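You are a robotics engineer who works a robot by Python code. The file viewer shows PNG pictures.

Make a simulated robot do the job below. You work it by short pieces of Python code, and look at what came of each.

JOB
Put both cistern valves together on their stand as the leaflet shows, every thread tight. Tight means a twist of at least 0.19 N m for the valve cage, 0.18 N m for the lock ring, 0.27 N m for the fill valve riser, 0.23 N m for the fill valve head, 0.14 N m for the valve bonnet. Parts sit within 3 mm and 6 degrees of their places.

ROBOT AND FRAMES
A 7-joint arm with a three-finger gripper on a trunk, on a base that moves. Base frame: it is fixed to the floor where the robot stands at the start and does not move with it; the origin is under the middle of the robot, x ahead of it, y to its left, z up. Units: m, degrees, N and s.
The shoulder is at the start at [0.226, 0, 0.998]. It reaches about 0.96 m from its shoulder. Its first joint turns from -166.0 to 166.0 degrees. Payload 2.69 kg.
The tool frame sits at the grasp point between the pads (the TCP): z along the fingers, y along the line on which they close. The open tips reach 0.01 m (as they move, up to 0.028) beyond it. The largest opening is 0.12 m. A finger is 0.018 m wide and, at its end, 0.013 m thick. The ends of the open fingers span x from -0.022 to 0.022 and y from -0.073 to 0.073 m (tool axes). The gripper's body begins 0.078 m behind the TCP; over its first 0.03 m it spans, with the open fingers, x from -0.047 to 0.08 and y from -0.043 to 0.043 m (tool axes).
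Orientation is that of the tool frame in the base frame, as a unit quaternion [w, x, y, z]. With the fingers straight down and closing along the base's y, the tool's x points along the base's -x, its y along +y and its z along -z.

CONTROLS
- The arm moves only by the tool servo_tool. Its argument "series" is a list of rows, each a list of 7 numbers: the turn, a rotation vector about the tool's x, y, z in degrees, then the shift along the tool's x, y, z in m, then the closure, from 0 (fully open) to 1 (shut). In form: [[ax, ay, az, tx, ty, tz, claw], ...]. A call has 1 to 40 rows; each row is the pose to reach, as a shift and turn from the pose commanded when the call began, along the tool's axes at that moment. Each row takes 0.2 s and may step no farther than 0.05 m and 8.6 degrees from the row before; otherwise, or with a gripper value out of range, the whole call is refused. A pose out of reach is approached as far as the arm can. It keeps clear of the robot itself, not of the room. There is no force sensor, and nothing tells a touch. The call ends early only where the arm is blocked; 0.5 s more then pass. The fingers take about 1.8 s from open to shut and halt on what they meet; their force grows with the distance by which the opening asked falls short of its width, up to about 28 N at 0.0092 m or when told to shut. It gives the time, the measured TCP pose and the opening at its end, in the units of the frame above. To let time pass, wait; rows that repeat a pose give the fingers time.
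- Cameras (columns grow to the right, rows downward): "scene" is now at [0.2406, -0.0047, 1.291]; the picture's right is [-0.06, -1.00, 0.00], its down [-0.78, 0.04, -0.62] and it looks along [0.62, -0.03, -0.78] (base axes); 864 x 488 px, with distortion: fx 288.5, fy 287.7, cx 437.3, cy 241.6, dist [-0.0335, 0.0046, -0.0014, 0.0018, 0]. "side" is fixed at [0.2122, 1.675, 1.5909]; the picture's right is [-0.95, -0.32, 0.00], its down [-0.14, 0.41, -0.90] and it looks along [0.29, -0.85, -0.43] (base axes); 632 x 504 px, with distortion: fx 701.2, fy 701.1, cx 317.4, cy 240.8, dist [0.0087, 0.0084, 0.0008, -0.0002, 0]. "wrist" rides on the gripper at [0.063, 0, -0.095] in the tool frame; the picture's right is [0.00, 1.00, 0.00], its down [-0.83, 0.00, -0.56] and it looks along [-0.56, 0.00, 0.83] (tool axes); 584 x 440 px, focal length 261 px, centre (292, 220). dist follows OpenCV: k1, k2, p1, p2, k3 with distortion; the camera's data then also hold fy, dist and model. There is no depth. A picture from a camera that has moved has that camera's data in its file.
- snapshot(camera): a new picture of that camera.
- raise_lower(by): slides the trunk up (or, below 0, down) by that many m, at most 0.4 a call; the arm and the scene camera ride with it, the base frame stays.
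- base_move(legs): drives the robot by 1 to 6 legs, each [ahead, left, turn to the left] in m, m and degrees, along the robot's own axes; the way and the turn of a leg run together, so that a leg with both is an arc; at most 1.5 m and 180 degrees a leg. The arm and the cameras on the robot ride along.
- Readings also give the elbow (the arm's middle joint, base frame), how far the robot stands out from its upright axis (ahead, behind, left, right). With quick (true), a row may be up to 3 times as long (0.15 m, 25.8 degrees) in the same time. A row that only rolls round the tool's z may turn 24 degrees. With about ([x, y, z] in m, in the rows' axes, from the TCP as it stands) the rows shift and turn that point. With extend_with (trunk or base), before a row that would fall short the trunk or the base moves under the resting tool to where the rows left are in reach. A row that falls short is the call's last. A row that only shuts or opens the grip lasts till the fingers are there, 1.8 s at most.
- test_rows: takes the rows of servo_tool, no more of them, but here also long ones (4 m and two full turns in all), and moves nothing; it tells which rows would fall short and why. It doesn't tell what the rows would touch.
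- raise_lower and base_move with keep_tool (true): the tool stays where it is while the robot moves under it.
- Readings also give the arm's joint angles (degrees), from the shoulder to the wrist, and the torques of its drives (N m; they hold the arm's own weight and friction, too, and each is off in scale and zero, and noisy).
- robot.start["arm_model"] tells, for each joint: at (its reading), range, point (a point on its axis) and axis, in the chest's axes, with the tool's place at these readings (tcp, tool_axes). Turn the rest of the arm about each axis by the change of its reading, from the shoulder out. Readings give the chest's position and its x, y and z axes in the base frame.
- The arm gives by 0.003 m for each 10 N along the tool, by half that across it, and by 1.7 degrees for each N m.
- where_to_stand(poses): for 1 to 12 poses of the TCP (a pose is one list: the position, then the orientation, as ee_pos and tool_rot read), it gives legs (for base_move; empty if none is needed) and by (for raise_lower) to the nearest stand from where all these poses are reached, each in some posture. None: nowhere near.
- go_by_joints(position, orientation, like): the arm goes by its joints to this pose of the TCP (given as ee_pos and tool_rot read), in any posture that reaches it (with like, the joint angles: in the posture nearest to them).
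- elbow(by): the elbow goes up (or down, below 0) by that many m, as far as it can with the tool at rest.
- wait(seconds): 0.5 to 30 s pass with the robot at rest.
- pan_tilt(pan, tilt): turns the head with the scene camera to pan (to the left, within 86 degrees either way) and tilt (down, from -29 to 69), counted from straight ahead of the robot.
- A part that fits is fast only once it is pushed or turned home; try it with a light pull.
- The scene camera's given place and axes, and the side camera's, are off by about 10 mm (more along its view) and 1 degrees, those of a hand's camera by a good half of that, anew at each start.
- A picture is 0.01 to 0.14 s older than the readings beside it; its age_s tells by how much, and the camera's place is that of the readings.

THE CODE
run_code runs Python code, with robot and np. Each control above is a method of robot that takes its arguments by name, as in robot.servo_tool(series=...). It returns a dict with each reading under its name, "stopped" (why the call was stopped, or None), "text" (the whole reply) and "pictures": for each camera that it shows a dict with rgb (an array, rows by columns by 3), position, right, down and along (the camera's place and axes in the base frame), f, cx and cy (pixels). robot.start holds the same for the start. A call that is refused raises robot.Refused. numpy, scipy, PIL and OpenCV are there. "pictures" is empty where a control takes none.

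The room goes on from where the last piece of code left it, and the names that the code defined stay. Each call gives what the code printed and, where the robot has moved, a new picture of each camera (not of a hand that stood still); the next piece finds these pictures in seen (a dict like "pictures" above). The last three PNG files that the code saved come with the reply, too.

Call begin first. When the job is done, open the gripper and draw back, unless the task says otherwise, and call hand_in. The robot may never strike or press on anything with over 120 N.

Request:
begin()

```text
The code runs in /workdir/runs/start0.
time: 0.0
ee_pos: [0.3208, -0.3533, 1.048]
tool_rot: [0.0, 0.001, 1.0, -0.001]
finger_gap: 0.1199
joint angles: [10.3, 114.5, 59.5, 111.5, 54.7, 106.1, 46.2]
joint torques: [-1.09, 8.58, -4.7, -6.51, -0.06, -0.04, 0.09]
elbow: [0.5362, -0.0875, 1.1651]
trunk travel left (down, up): [-0.575, 0.038]
robot x, y, heading: [-0.0009, -0.0022, 0.1]
stands out: [0.611, 0.306, 0.306, 0.435]
chest position: [0.1259, 0.0007, 0.9974]
chest axes: [[1.0, 0.0, 0.0], [0.0, 1.0, 0.0], [0.0, 0.0, 1.0]]
head pan, tilt: [-3.2, 51.7]
at 0 s; pictures: scene, wrist, side
```

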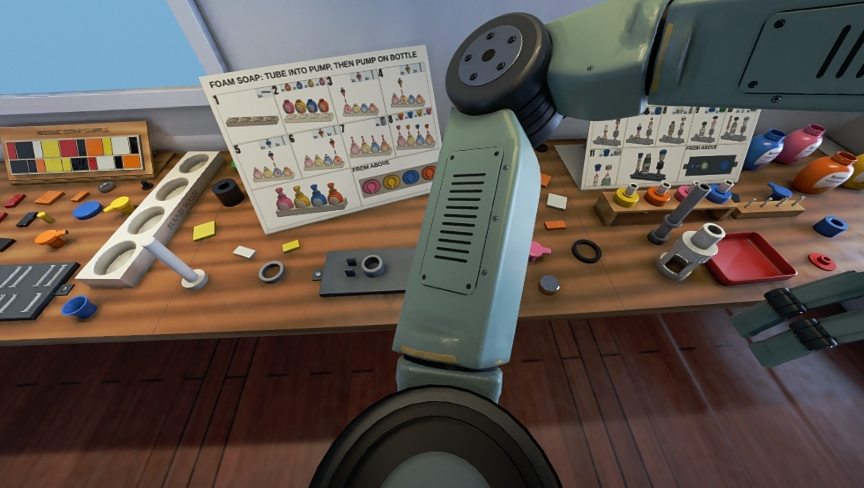

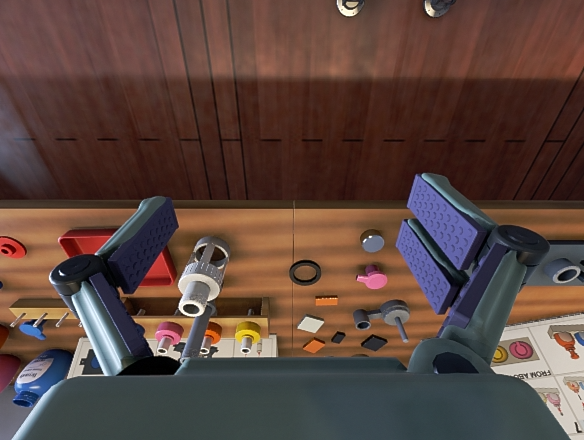

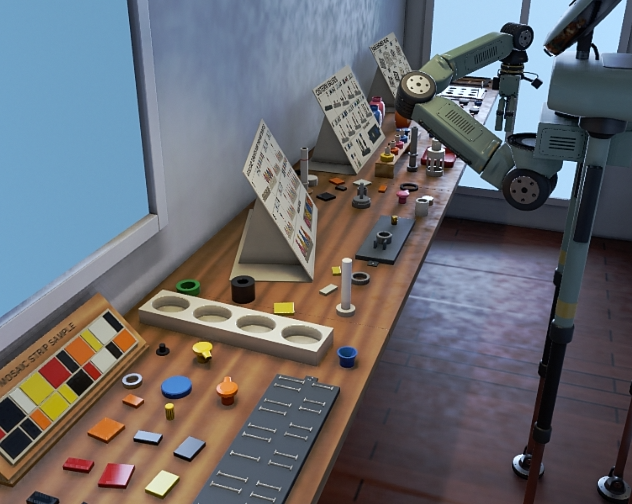

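```python
import json
s=robot.start
for k,v in s.items():
    if k=='pictures':
        for c,p in v.items():
            print(c,{kk:(vv if kk!='rgb' else vv.shape) for kk,vv in p.items()})
    else: print(k,':',v)
print([m for m in dir(robot) if not m.startswith('_')])
import os; print(os.getcwd(), os.listdir('.'))
```

```text
stopped : None
text : time: 0.0
ee_pos: [0.3208, -0.3533, 1.048]
tool_rot: [0.0, 0.001, 1.0, -0.001]
finger_gap: 0.1199
joint angles: [10.3, 114.5, 59.5, 111.5, 54.7, 106.1, 46.2]
joint torques: [-1.09, 8.58, -4.7, -6.51, -0.06, -0.04, 0.09]
elbow: [0.5362, -0.0875, 1.1651]
trunk travel left (down, up): [-0.575, 0.038]
robot x, y, heading: [-0.0009, -0.0022, 0.1]
stands out: [0.611, 0.306, 0.306, 0.435]
chest position: [0.1259, 0.0007, 0.9974]
chest axes: [[1.0, 0.0, 0.0], [0.0, 1.0, 0.0], [0.0, 0.0, 1.0]]
head pan, tilt: [-3.2, 51.7]
time : 0.0
ee_pos : [0.3208, -0.3533, 1.048]
tool_rot : [0.0, 0.001, 1.0, -0.001]
finger_gap : 0.1199
joint angles : [10.3, 114.5, 59.5, 111.5, 54.7, 106.1, 46.2]
joint torques : [-1.09, 8.58, -4.7, -6.51, -0.06, -0.04, 0.09]
elbow : [0.5362, -0.0875, 1.1651]
trunk travel left (down, up) : [-0.575, 0.038]
robot x, y, heading : [-0.0009, -0.0022, 0.1]
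stands out : [0.611, 0.306, 0.306, 0.435]
chest position : [0.1259, 0.0007, 0.9974]
chest axes : [[1.0, 0.0, 0.0], [0.0, 1.0, 0.0], [0.0, 0.0, 1.0]]
head pan, tilt : [-3.2, 51.7]
scene {'position': array([ 0.2406, -0.0047,  1.291 ]), 'right': array([-0.055 , -0.9985,  0.    ]), 'down': array([-0.7836,  0.0432, -0.6198]), 'along': array([ 0.6188, -0.0341, -0.7848]), 'f': 288.5, 'cx': 437.3, 'cy': 241.6, 'fy': 287.7, 'dist': array([-0.0335,  0.0046, -0.0014,  0.0018,  0.    ]), 'model': 'radial', 'age_s': 0.1, 'rgb': (488, 864, 3)}
wrist {'position': array([ 0.2578, -0.3544,  1.1432]), 'right': array([-3.5e-03,  1.0e+00, -4.0e-04]), 'down': array([0.8318, 0.0031, 0.5551]), 'along': array([ 0.555 ,  0.0016, -0.8318]), 'f': 261.4, 'cx': 292.0, 'cy': 220.0, 'age_s': 0.071, 'rgb': (440, 584, 3)}
side {'position': array([0.2122, 1.675 , 1.5909]), 'right': array([-0.9475, -0.3199,  0.    ]), 'down': array([-0.139 ,  0.4118, -0.9006]), 'along': array([ 0.2881, -0.8533, -0.4346]), 'f': 701.2, 'cx': 317.4, 'cy': 240.8, 'fy': 701.1, 'dist': array([ 0.0087,  0.0084,  0.0008, -0.0002,  0.    ]), 'model': 'radial', 'age_s': 0.091, 'rgb': (504, 632, 3)}
arm_model : {'at': [10.35, 114.53, 59.47, 111.47, 54.66, 106.12, 46.24], 'range': [[-164.0, 164.0], [-66.0, 124.0], [-147.0, 147.0], [2.0, 147.0], [-164.0, 164.0], [-115.0, 115.0], [-172.0, 172.0]], 'point': [[0.1, 0.0, 0.1], [0.1, 0.0, 0.0], [0.1967, -0.0176, 0.0448], [0.4094, -0.0874, 0.1657], [0.3576, -0.1831, 0.2174], [0.1949, -0.3529, 0.2854], [0.1948, -0.3529, 0.2154]], 'axis': [[0.0, 0.0, -1.0], [-0.1796, -0.9837, 0.0], [0.895, -0.1634, 0.4151], [0.2605, -0.5639, -0.7837], [-0.6646, -0.6935, 0.2781], [0.722, -0.6919, -0.0002], [-0.0004, -0.0002, -1.0]], 'slides': [False, False, False, False, False, False, False], 'tcp': [0.1948, -0.3529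, 0.05], 'tool_axes': [[-1.0, 0.0005, 0.0004], [0.0005, 1.0, -0.0002], [-0.0004, -0.0002, -1.0]]}
['Refused', 'start']
/workdir/runs/start0 ['now.json', '.link', '.new', '.mark', '.shown', 'printed.txt', 'pics']
at 0 s; pictures: none, as the robot has not moved
```

```python
import cv2, numpy as np
from PIL import Image
from scipy.spatial.transform import Rotation as Rot
np.set_printoptions(precision=4, suppress=True, linewidth=160)
def K_of(p):
    return np.array([[p['f'],0,p['cx']],[0,p.get('fy',p['f']),p['cy']],[0,0,1.]])
def ray(p,uv):
    uv=np.array(uv,float).reshape(-1,1,2)
    d=p.get('dist',None)
    n=cv2.undistortPoints(uv,K_of(p),np.array(d,float) if d is not None else None).reshape(-1,2)
    v=n[:,:1]*p['right']+n[:,1:]*p['down']+p['along']
    v/=np.linalg.norm(v,axis=1,keepdims=True)
    return v[0] if len(v)==1 else v
def proj(p,X):
    X=np.array(X,float).reshape(-1,3)-p['position']
    C=np.stack([X@p['right'],X@p['down'],X@p['along']],1)
    d=p.get('dist',None)
    uv,_=cv2.projectPoints(C,np.zeros(3),np.zeros(3),K_of(p),np.array(d,float) if d is not None else None)
    uv=uv.reshape(-1,2)
    return uv[0] if len(uv)==1 else uv
def onz(p,uv,z):
    r=np.atleast_2d(ray(p,uv)); t=(z-p['position'][2])/r[:,2]
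    o=p['position']+r*t[:,None]
    return o[0] if len(o)==1 else o
def tri(obs):
    A=np.zeros((3,3));b=np.zeros(3)
    for p,uv in obs:
        r=ray(p,uv);M=np.eye(3)-np.outer(r,r);A+=M;b+=M@p['position']
    X=np.linalg.solve(A,b)
    return X,[np.round(proj(p,X)-uv,1) for p,uv in obs]
def crop(p,box,scale=4,name='crop.png',grid=None):
    im=p['rgb'] if isinstance(p,dict) else p
    x0,y0,x1,y1=[int(v) for v in box]
    x0=max(x0,0);y0=max(y0,0)
    c=cv2.resize(im[y0:y1,x0:x1],None,fx=scale,fy=scale,interpolation=cv2.INTER_CUBIC)
    c=np.ascontiguousarray(c)
    if grid:
        for x in range((x0//grid+1)*grid,x1,grid):
            X=int((x-x0+.5)*scale); cv2.line(c,(X,0),(X,8),(255,255,0),1); cv2.putText(c,str(x),(X-12,20),0,0.4,(255,255,0),1)
        for y in range((y0//grid+1)*grid,y1,grid):
            Y=int((y-y0+.5)*scale); cv2.line(c,(0,Y),(8,Y),(255,255,0),1); cv2.putText(c,str(y),(10,Y+4),0,0.4,(255,255,0),1)
    if name: Image.fromarray(c).save(name)
    return c
P0=robot.start['pictures']
print(tri([(P0['scene'],(587,251)),(P0['wrist'],(305,272)),(P0['side'],(408,187))]))
print(tri([(P0['scene'],(272,271)),(P0['side'],(360,277))]))
print(tri([(P0['scene'],(556,201)),(P0['wrist'],(310,324))]))
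crop(P0['side'],(280,40,500,330),4,'a.png',20)
crop(P0['scene'],(520,90,864,320),4,'b.png',20)
crop(P0['scene'],(120,140,440,330),4,'c.png',20)
```

```text
(array([ 0.5907, -0.3347,  0.8021]), [array([-4.2, -2.8]), array([-2.6, -3.1]), array([ 1.4, -1.1])])
(array([0.5667, 0.306 , 0.8143]), [array([ 0.2, -2.8]), array([1.9, 1.5])])
(array([ 0.7261, -0.3153,  0.8164]), [array([ 0.5, -1.3]), array([ 0.5, -1.6])])
at 0 s; pictures: a.png, b.png, c.png
```

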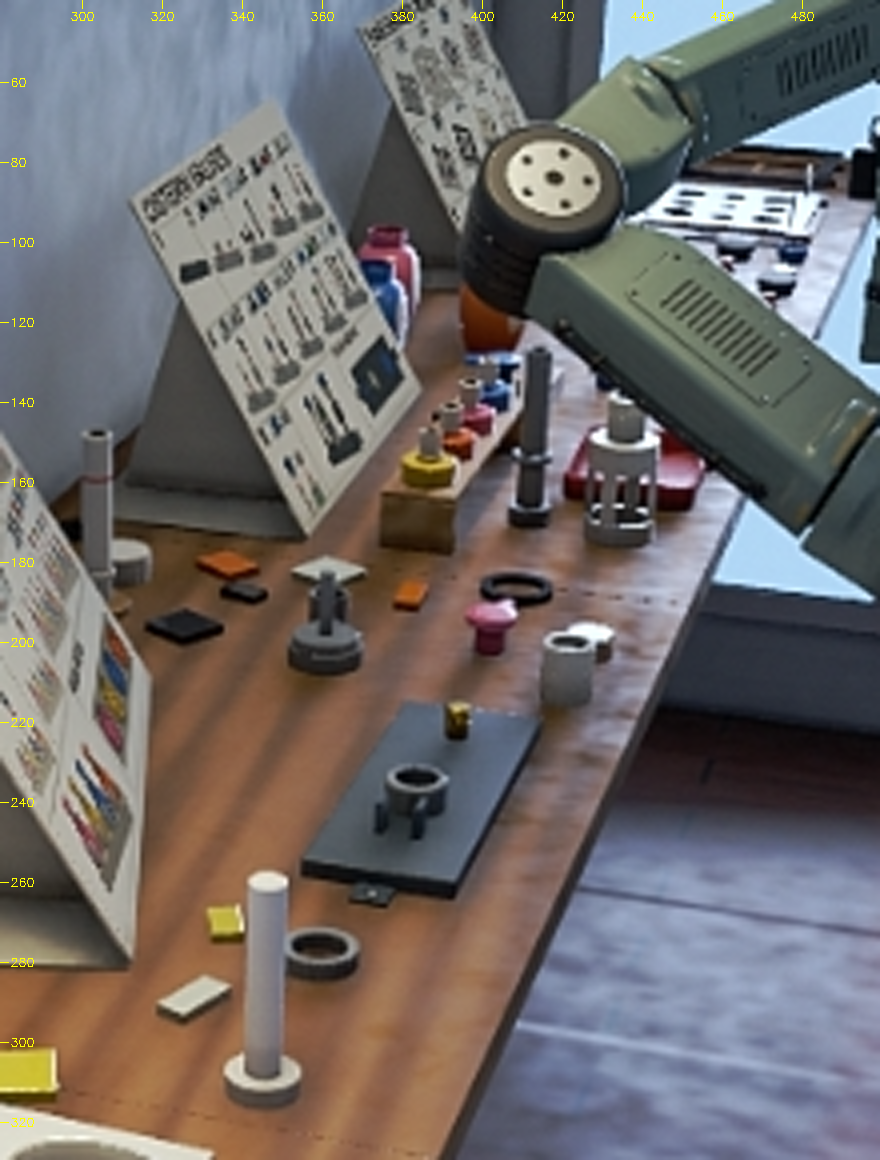

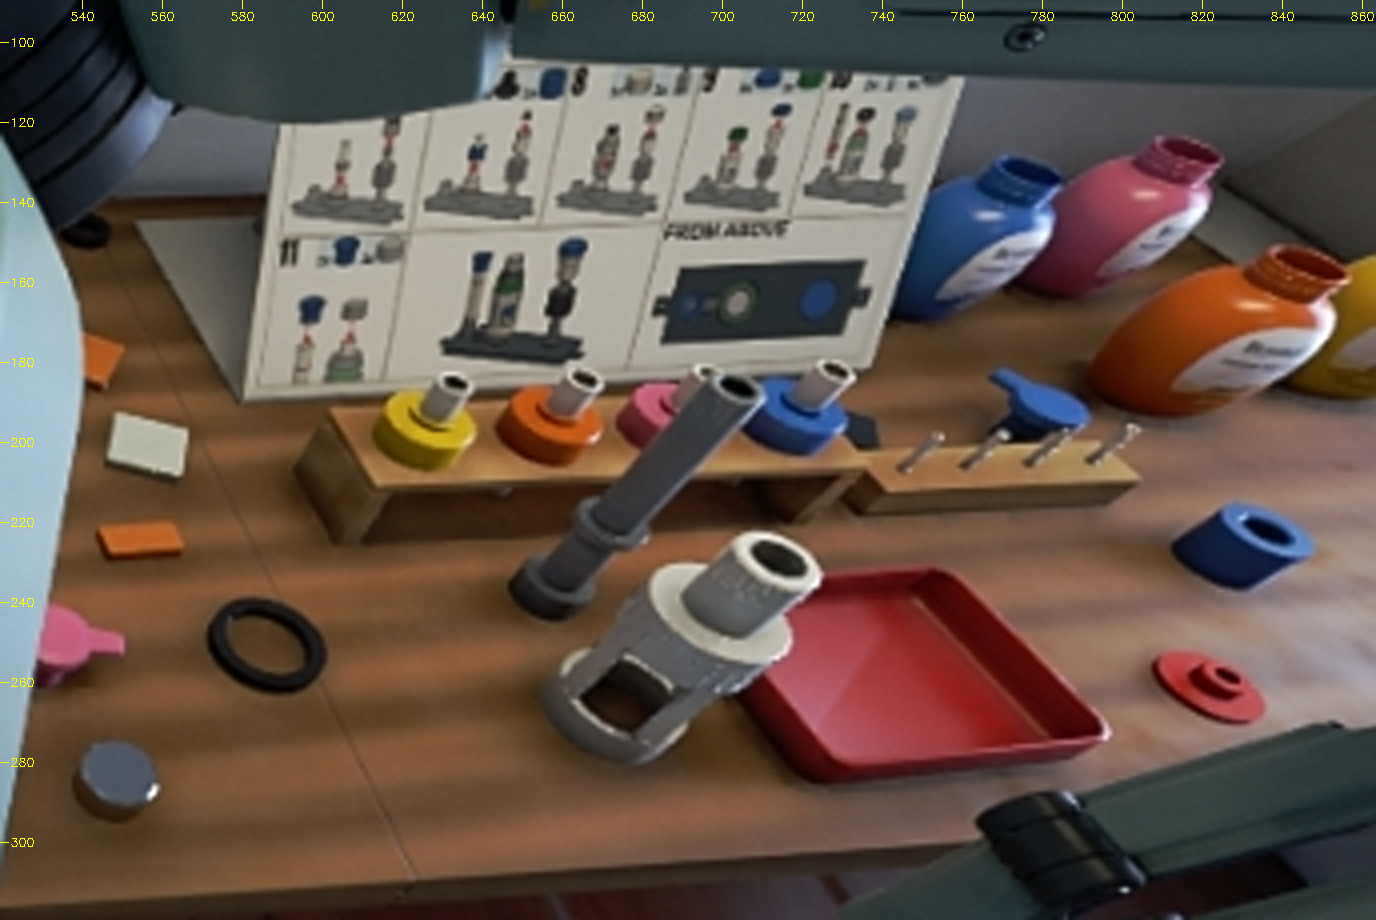

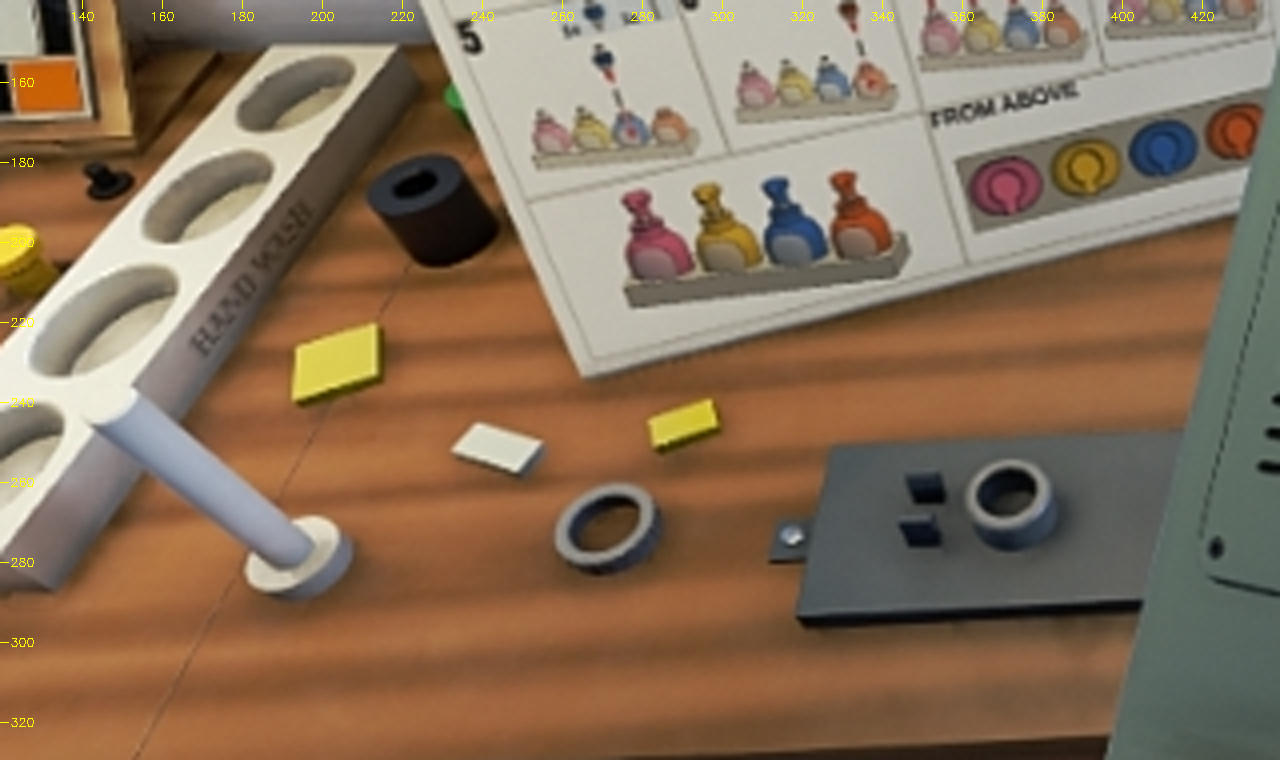

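```python
AM=robot.start['arm_model']
QAT=np.array(AM['at']); JP=np.array(AM['point']); JA=np.array(AM['axis']); JA/=np.linalg.norm(JA,axis=1,keepdims=True)
JR=np.array(AM['range'])
T_TCP=np.array(AM['tcp']); R_TCP=Rot.from_matrix(np.array(AM['tool_axes']).T).as_matrix()
def q2R(q): return Rot.from_quat([q[1],q[2],q[3],q[0]]).as_matrix()
def R2q(R):
    q=Rot.from_matrix(R).as_quat(); return [float(q[3]),float(q[0]),float(q[1]),float(q[2])]
def rv(v): return Rot.from_rotvec(np.radians(v)).as_matrix()
def Rz(a): return rv([0,0,a])
def Ry(a): return rv([0,a,0])
def Rx(a): return rv([a,0,0])
RD=np.diag([-1.,1,-1])
class S: pass
st=S(); st.r=robot.start
def chest(r=None):
    r=r or st.r
    return np.array(r['chest position']), np.array(r['chest axes']).T
def fk(q,ch=None,full=False):
    c,C=ch or chest()
    R=C.copy();t=c.copy();pts=[];axs=[]
    for i in range(7):
        pts.append(R@JP[i]+t);axs.append(R@JA[i])
        Ri=rv(JA[i]*(q[i]-QAT[i])); t=t+R@(JP[i]-Ri@JP[i]); R=R@Ri
    p=R@T_TCP+t; Rt=R@R_TCP
    return (p,Rt,np.array(pts),np.array(axs)) if full else (p,Rt)
def jac(q,ch=None):
    p,R,pts,axs=fk(q,ch,True)
    return np.vstack([np.cross(axs,p-pts).T,axs.T])
def ik(p,R,q0,ch=None,it=100):
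    q=np.array(q0,float)
    for k in range(it):
        pp,RR=fk(q,ch)
        e=np.r_[p-pp,0.3*Rot.from_matrix(R@RR.T).as_rotvec()]
        if np.linalg.norm(e)<1e-4: return q
        J=jac(q,ch); J[3:]*=0.3
        dq=np.degrees(J.T@np.linalg.solve(J@J.T+1e-4*np.eye(6),e))
        dq*=min(1,15/np.abs(dq).max())
        q=np.clip(q+dq,JR[:,0],JR[:,1])
    return None
def meas(r=None):
    r=r or st.r
    return np.array(r['ee_pos']),q2R(r['tool_rot'])
def sync():
    st.p,st.R=meas()
sync(); st.claw=0.0
def yaw_of(R):  # yaw of a fingers-down tool relative to RD
    M=R@RD.T; return np.degrees(np.arctan2(M[1,0]-M[0,1],M[0,0]+M[1,1]))
def show(r=None):
    r=r or st.r
    p,R=meas(r)
    print('t',r['time'],'pos',p,'yaw %.1f'%yaw_of(R),'z',np.round(R[:,2],3),'gap',r['finger_gap'],'q',r['joint angles'],'stop',r['stopped'])
def rows_of(poses):
    rows=[]
    for p,R,c in poses:
        a=np.degrees(Rot.from_matrix(st.R.T@R).as_rotvec()); t=st.R.T@(np.array(p)-st.p)
        rows.append([float(x) for x in np.r_[a,t,c]])
    return rows
def run(poses,**kw):
    for i in range(0,len(poses),40):
        ch=poses[i:i+40]
        r=robot.servo_tool(series=rows_of(ch),**kw); st.r=r
        st.p,st.R,st.claw=np.array(ch[-1][0],float),ch[-1][1],ch[-1][2]
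        if r['stopped']:
            print('STOPPED:',r['stopped']); sync(); return r
    return r
def seg(p0,R0,p1,R1,c,dl=0.03,da=7.0):
    w=Rot.from_matrix(R0.T@R1).as_rotvec()
    n=max(1,int(np.ceil(max(np.linalg.norm(p1-p0)/dl,np.degrees(np.linalg.norm(w))/da)-1e-6)))
    return [(p0+(p1-p0)*k/n,R0@Rot.from_rotvec(w*k/n).as_matrix(),c) for k in range(1,n+1)]
def move(p=None,R=None,claw=None,dl=0.03,da=7.0,**kw):
    p=st.p if p is None else np.array(p,float); R=st.R if R is None else R
    return run(seg(st.p,st.R,p,R,st.claw if claw is None else claw,dl,da),**kw)
def test(p,R=None):
    R=st.R if R is None else R
    ps=seg(st.p,st.R,np.array(p,float),R,st.claw,0.04,8)
    if len(ps)>40: ps=ps[1::2]
    return robot.test_rows(series=rows_of(ps))['text']
def snap(c='wrist'):
    r=robot.snapshot(camera=c); p=r['pictures'][c]; 
    p['tcp']=meas(); return p
print(fk(st.r['joint angles']))
print(onz(P0['scene'],[(581,189),(737,180),(555,145),(265,234),(320,296),(650,240),(680,270),(830,230),(820,262),(228,200),(195,281),(78,310)],0.80))
print(onz(P0['scene'],[(0,342),(400,324),(720,305),(500,141),(170,152)],0.80))
print(tri([(P0['scene'],(199,77)),(P0['side'],(243,170))]), tri([(P0['scene'],(425,45)),(P0['side'],(262,120))]))
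print(test([0.55,-0.5,1.08],Ry(-26)@RD))
```

```text
(array([ 0.3211, -0.3522,  1.0471]), array([[-1.    , -0.0011, -0.0003],
       [-0.0011,  1.    , -0.0002],
       [ 0.0003, -0.0002, -1.    ]]))
[[ 0.7786 -0.4016  0.8   ]
 [ 0.7938 -0.8437  0.8   ]
 [ 0.975  -0.3957  0.8   ]
 [ 0.6704  0.3595  0.8   ]
 [ 0.5079  0.2041  0.8   ]
 [ 0.6058 -0.4948  0.8   ]
 [ 0.5255 -0.5173  0.8   ]
 [ 0.6095 -0.9429  0.8   ]
 [ 0.5252 -0.8367  0.8   ]
 [ 0.7887  0.4904  0.8   ]
 [ 0.553   0.465   0.8   ]
 [ 0.4976  0.668   0.8   ]]
[[ 0.4395  0.7692  0.8   ]
 [ 0.4447  0.0505  0.8   ]
 [ 0.4446 -0.5498  0.8   ]
 [ 1.0036 -0.2356  0.8   ]
 [ 1.0131  0.7571  0.8   ]]
(array([0.81  , 0.3962, 1.0799]), [array([-0.1, -0.4]), array([0.1, 0.2])]) (array([ 0.9411, -0.0158,  1.0709]), [array([-0.3,  3.1]), array([-0.5, -2.1])])
every row is in reach
at 0 s; pictures: scene, wrist, side
```

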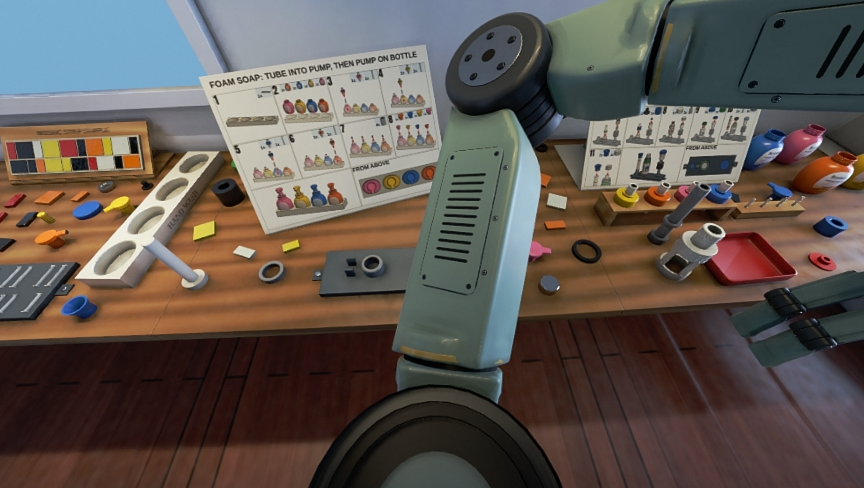

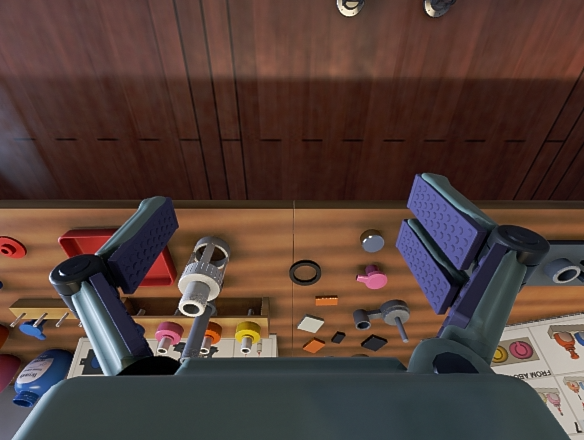

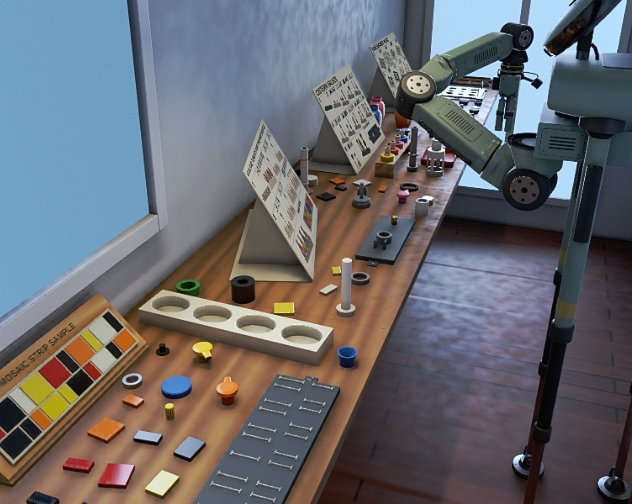

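```python
move([0.36,-0.42,1.10],RD)
r=move([0.64,-0.62,1.08],Ry(-28)@RD); show(); print(r['elbow'], r['chest position'])
p=snap(); Image.fromarray(cv2.resize(p['rgb'][::-1,::-1],None,fx=2.5,fy=2.5,interpolation=cv2.INTER_CUBIC)).save('a.png')
```

```text
t 4.1 pos [ 0.6038 -0.5938  1.0829] yaw -0.2 z [ 0.411 -0.001 -0.912] gap 0.1199 q [57.6, 115.2, 95.2, 13.0, 102.6, 104.2, 116.2] stop None
[0.3718, -0.2958, 1.1474] [0.126, 0.0008, 0.9979]
at 4 s; pictures: scene, wrist, side, a.png
```

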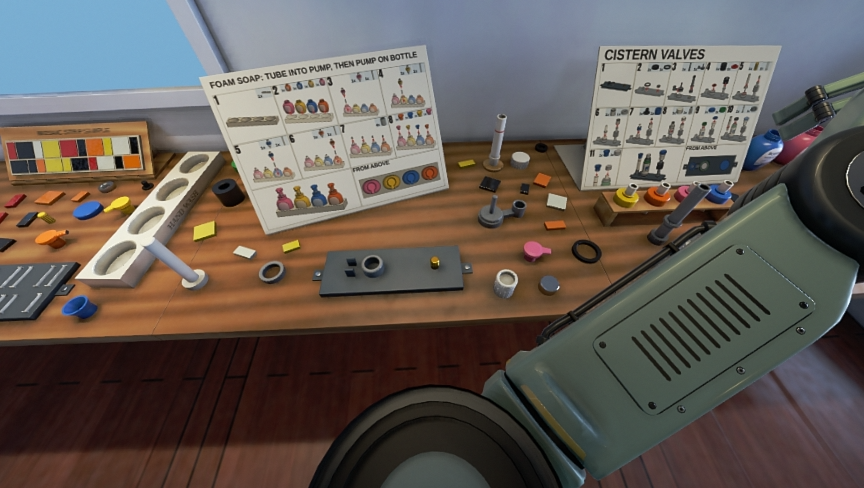

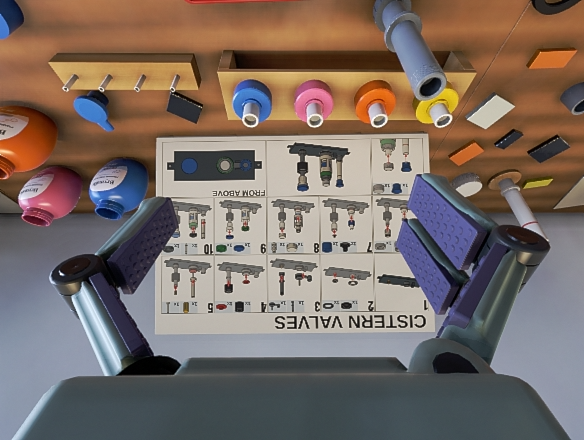

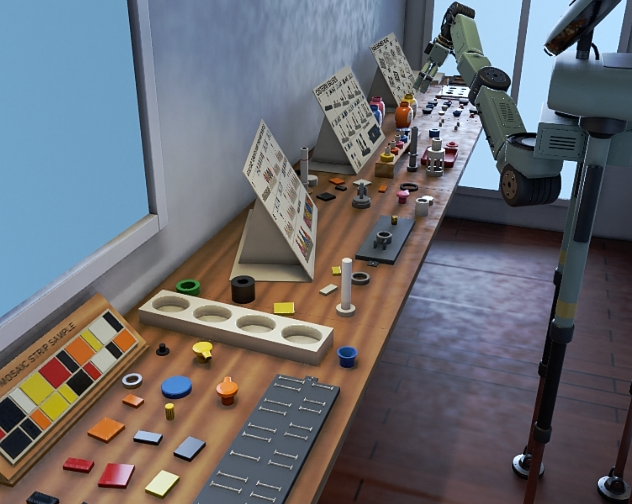

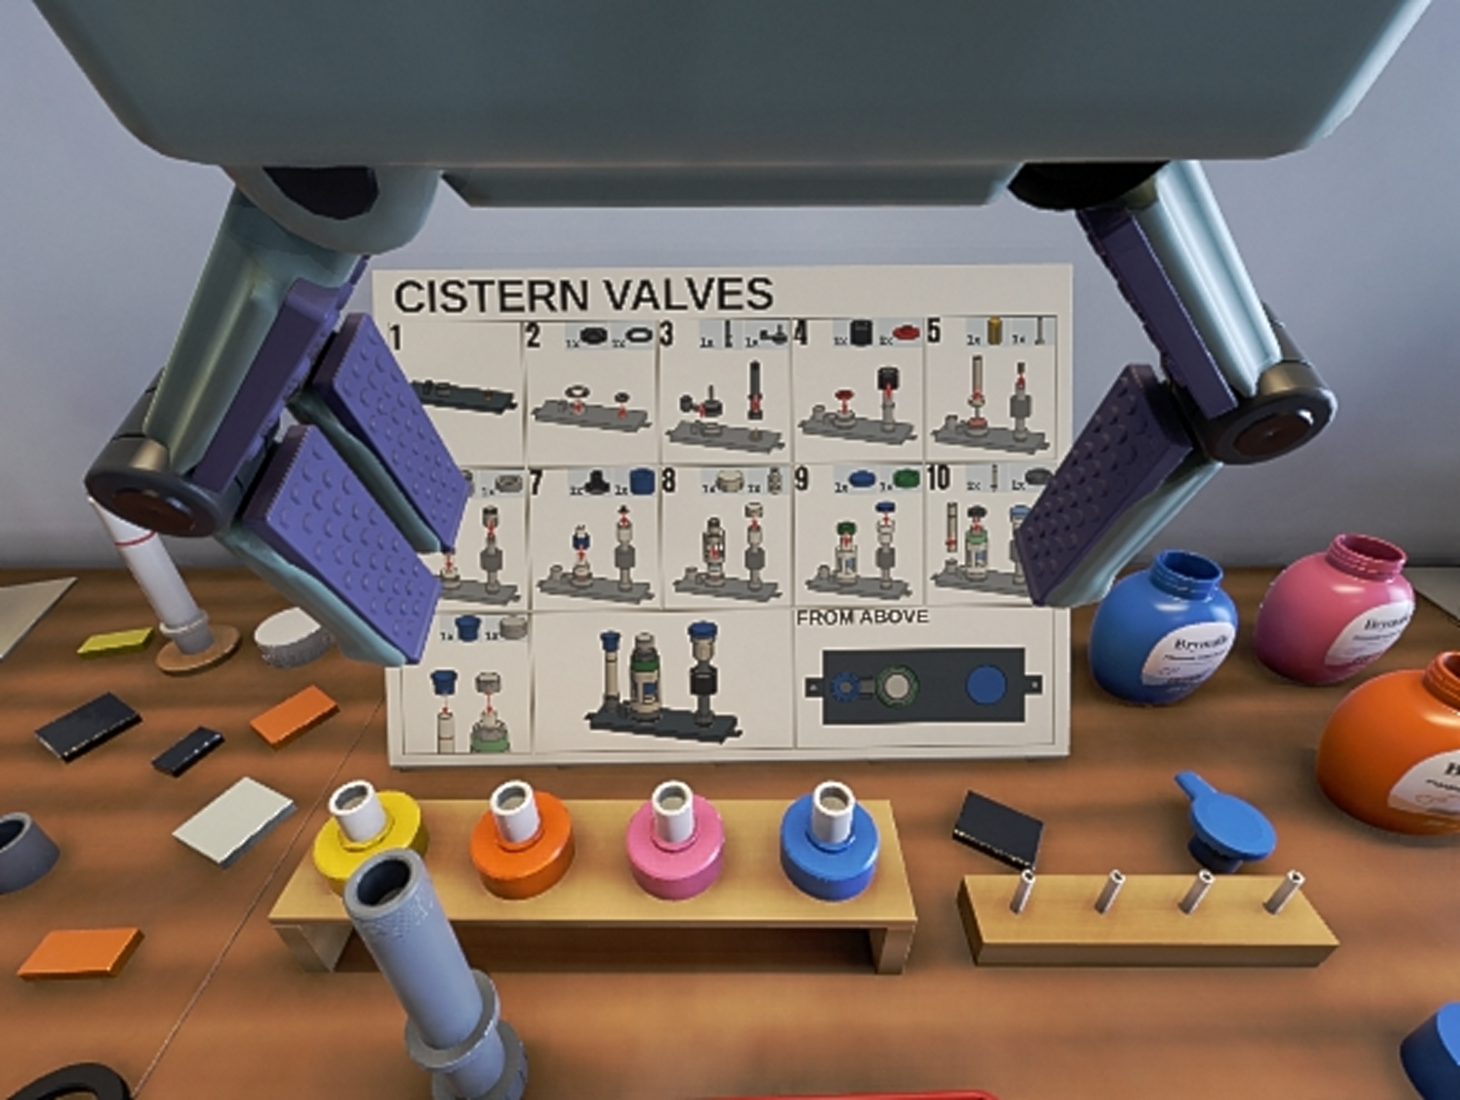

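```python
print(r['text']); print(r.keys())
sync()
```

```text
time: 4.1
ee_pos: [0.6038, -0.5938, 1.0829]
tool_rot: [0.21, 0.002, 0.978, 0.0]
finger_gap: 0.1199
joint angles: [57.6, 115.2, 95.2, 13.0, 102.6, 104.2, 116.2]
joint torques: [-1.18, 17.7, -0.05, -1.06, 0.84, -0.5, 0.05]
elbow: [0.3718, -0.2958, 1.1474]
out of reach, approached as far as the arm can: row 11 (row 11: the arm is stretched; short by 0.016 m and 1.0 degrees)
joints allow a turn about the tool's z of: [60.0, -290.0]
trunk travel left (down, up): [-0.575, 0.038]
robot x, y, heading: [-0.0009, -0.0022, 0.1]
stands out: [0.628, 0.306, 0.306, 0.677]
chest position: [0.126, 0.0008, 0.9979]
chest axes: [[1.0, 0.0001, -0.0001], [-0.0001, 1.0, -0.0001], [0.0001, 0.0001, 1.0]]
head pan, tilt: [-3.2, 51.7]
dict_keys(['stopped', 'text', 'time', 'ee_pos', 'tool_rot', 'finger_gap', 'joint angles', 'joint torques', 'elbow', 'out of reach, approached as far as the arm can', "joints allow a turn about the tool's z of", 'trunk travel left (down, up)', 'robot x, y, heading', 'stands out', 'chest position', 'chest axes', 'head pan, tilt', 'pictures'])
at 4 s; pictures: none, as the robot has not moved
```

```python
def run(poses,**kw):
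    for i in range(0,len(poses),40):
        ch=poses[i:i+40]
        r=robot.servo_tool(series=rows_of(ch),**kw); st.r=r
        st.p,st.R,st.claw=np.array(ch[-1][0],float),ch[-1][1],ch[-1][2]
        short=[(k,r[k]) for k in r if 'reach' in k or 'short' in k or 'block' in k]
        if r['stopped'] or short:
            print('STOPPED:',r['stopped'],short); sync(); st.bad=True; raise RuntimeError('move did not finish')
    return r
def base(legs,keep=False):
    r=robot.base_move(legs=legs,keep_tool=keep) if keep else robot.base_move(legs=legs)
    st.r=r; sync(); print('base',r['robot x, y, heading'],r['stopped']); return r
r=base([[0,-0.4,0]],True); print(r['text'])
```

```text
base [-0.0007, -0.4062, 0.4] None
time: 12.5
ee_pos: [0.6063, -0.5954, 1.083]
tool_rot: [0.21, 0.0, 0.978, 0.001]
finger_gap: 0.1199
joint angles: [-31.4, 114.6, 55.6, 113.3, 77.7, 108.7, 92.5]
joint torques: [-0.64, 8.97, -4.39, -6.71, 0.78, 0.0, 0.11]
elbow: [0.5151, -0.2595, 1.1671]
trunk travel left (down, up): [-0.576, 0.037]
robot x, y, heading: [-0.0007, -0.4062, 0.4]
stands out: [0.629, 0.306, 0.306, 0.306]
chest position: [0.1268, -0.4024, 0.9982]
chest axes: [[1.0, 0.0044, 0.0], [-0.0044, 1.0, 0.0004], [0.0, -0.0004, 1.0]]
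head pan, tilt: [-3.2, 51.7]
at 13 s; pictures: scene, wrist, side
```

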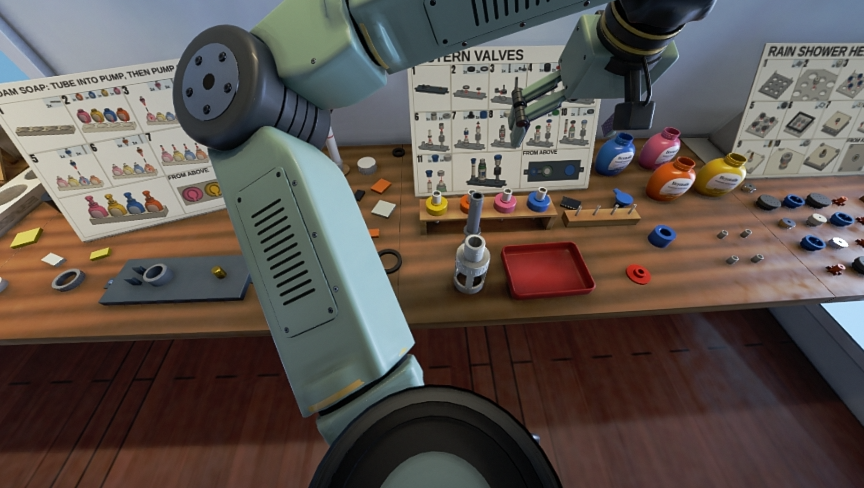

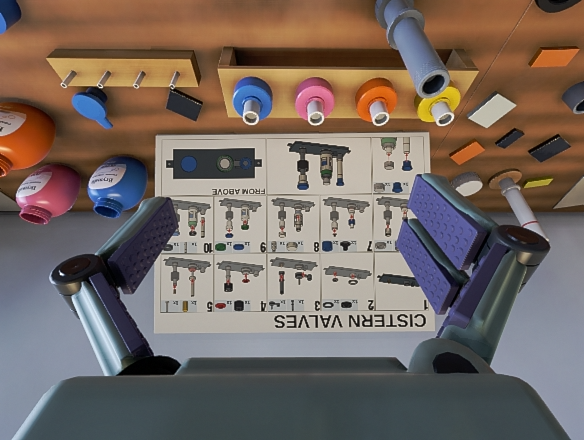

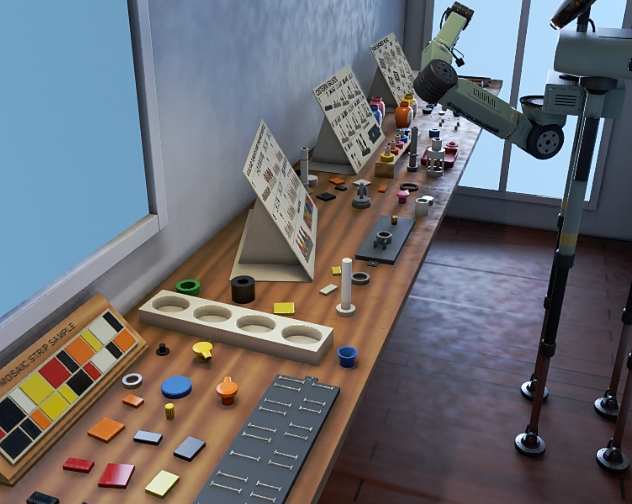

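```python
W1=seen['wrist']; S1=seen['scene']; SD=seen['side']
print(tri([(W1,(434,332)),(S1,(408,45)),(SD,(312,91))]))
print(tri([(W1,(154,334)),(SD,(348,65))]))
print(tri([(W1,(429,133)),(S1,(415,196)),(SD,(356,174))]))
print(tri([(W1,(156,135)),(S1,(588,188)),(SD,(384,137))]))
```

```text
(array([ 0.9273, -0.38  ,  1.0741]), [array([ 0.9, -3.8]), array([0.3, 4.6]), array([-1.1, -4.4])])
(array([ 0.9294, -0.7973,  1.0709]), [array([ 3.5, -8.2]), array([ 0.1, -3.3])])
(array([ 0.7782, -0.3793,  0.8051]), [array([ 1.6, -5.7]), array([ 0.4, -2. ]), array([-1.1, -0.6])])
(array([ 0.7929, -0.8206,  0.7974]), [array([-3.4, -4.9]), array([-1.7, -1.3]), array([-0.7, -0.7])])
at 13 s; pictures: none, as the robot has not moved
```

```python
CAMT=np.array([0.063,0,-0.095])
LB=np.array([0.785,0,0.80]); LU=np.array([0.479,0,0.878]); LN=np.array([-0.878,0,0.479])
Rl=Ry(-27)@RD
def leafpose(s,y,d=0.175):
    c=LB+LU*s+LN*d; c[1]=y
    return c-Rl@CAMT
shots={}
ALL=[]
def snap(c='wrist'):
    r=robot.snapshot(camera=c); p=r['pictures'][c]
    p['tcp']=meas(); p['base']=st.r['robot x, y, heading']; p['q']=st.r['joint angles']; p['gap']=st.r['finger_gap']; p['cam']=c
    ALL.append(p); return p
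for i,y in enumerate([-0.74,-0.60,-0.46]):
    move(leafpose(0.235,y),Rl); robot.wait(seconds=0.5); shots[(0,i)]=snap()
for i,y in [(2,-0.46),(1,-0.60),(0,-0.74)]:
    move(leafpose(0.15,y),Rl); robot.wait(seconds=0.5); shots[(1,i)]=snap()
show()
for i in range(3):
    crop(shots[(0,i)]['rgb'][::-1,::-1],(130,80,460,440),4,'abc'[2-i]+'.png')
```

```text
t 24.2 pos [ 0.8032 -0.7409  0.9592] yaw 0.4 z [ 0.453  0.005 -0.892] gap 0.1199 q [-4.6, 106.5, 84.2, 78.0, 100.9, 91.6, 106.9] stop None
at 25 s; pictures: scene, wrist, side, c.png, b.png, a.png
```

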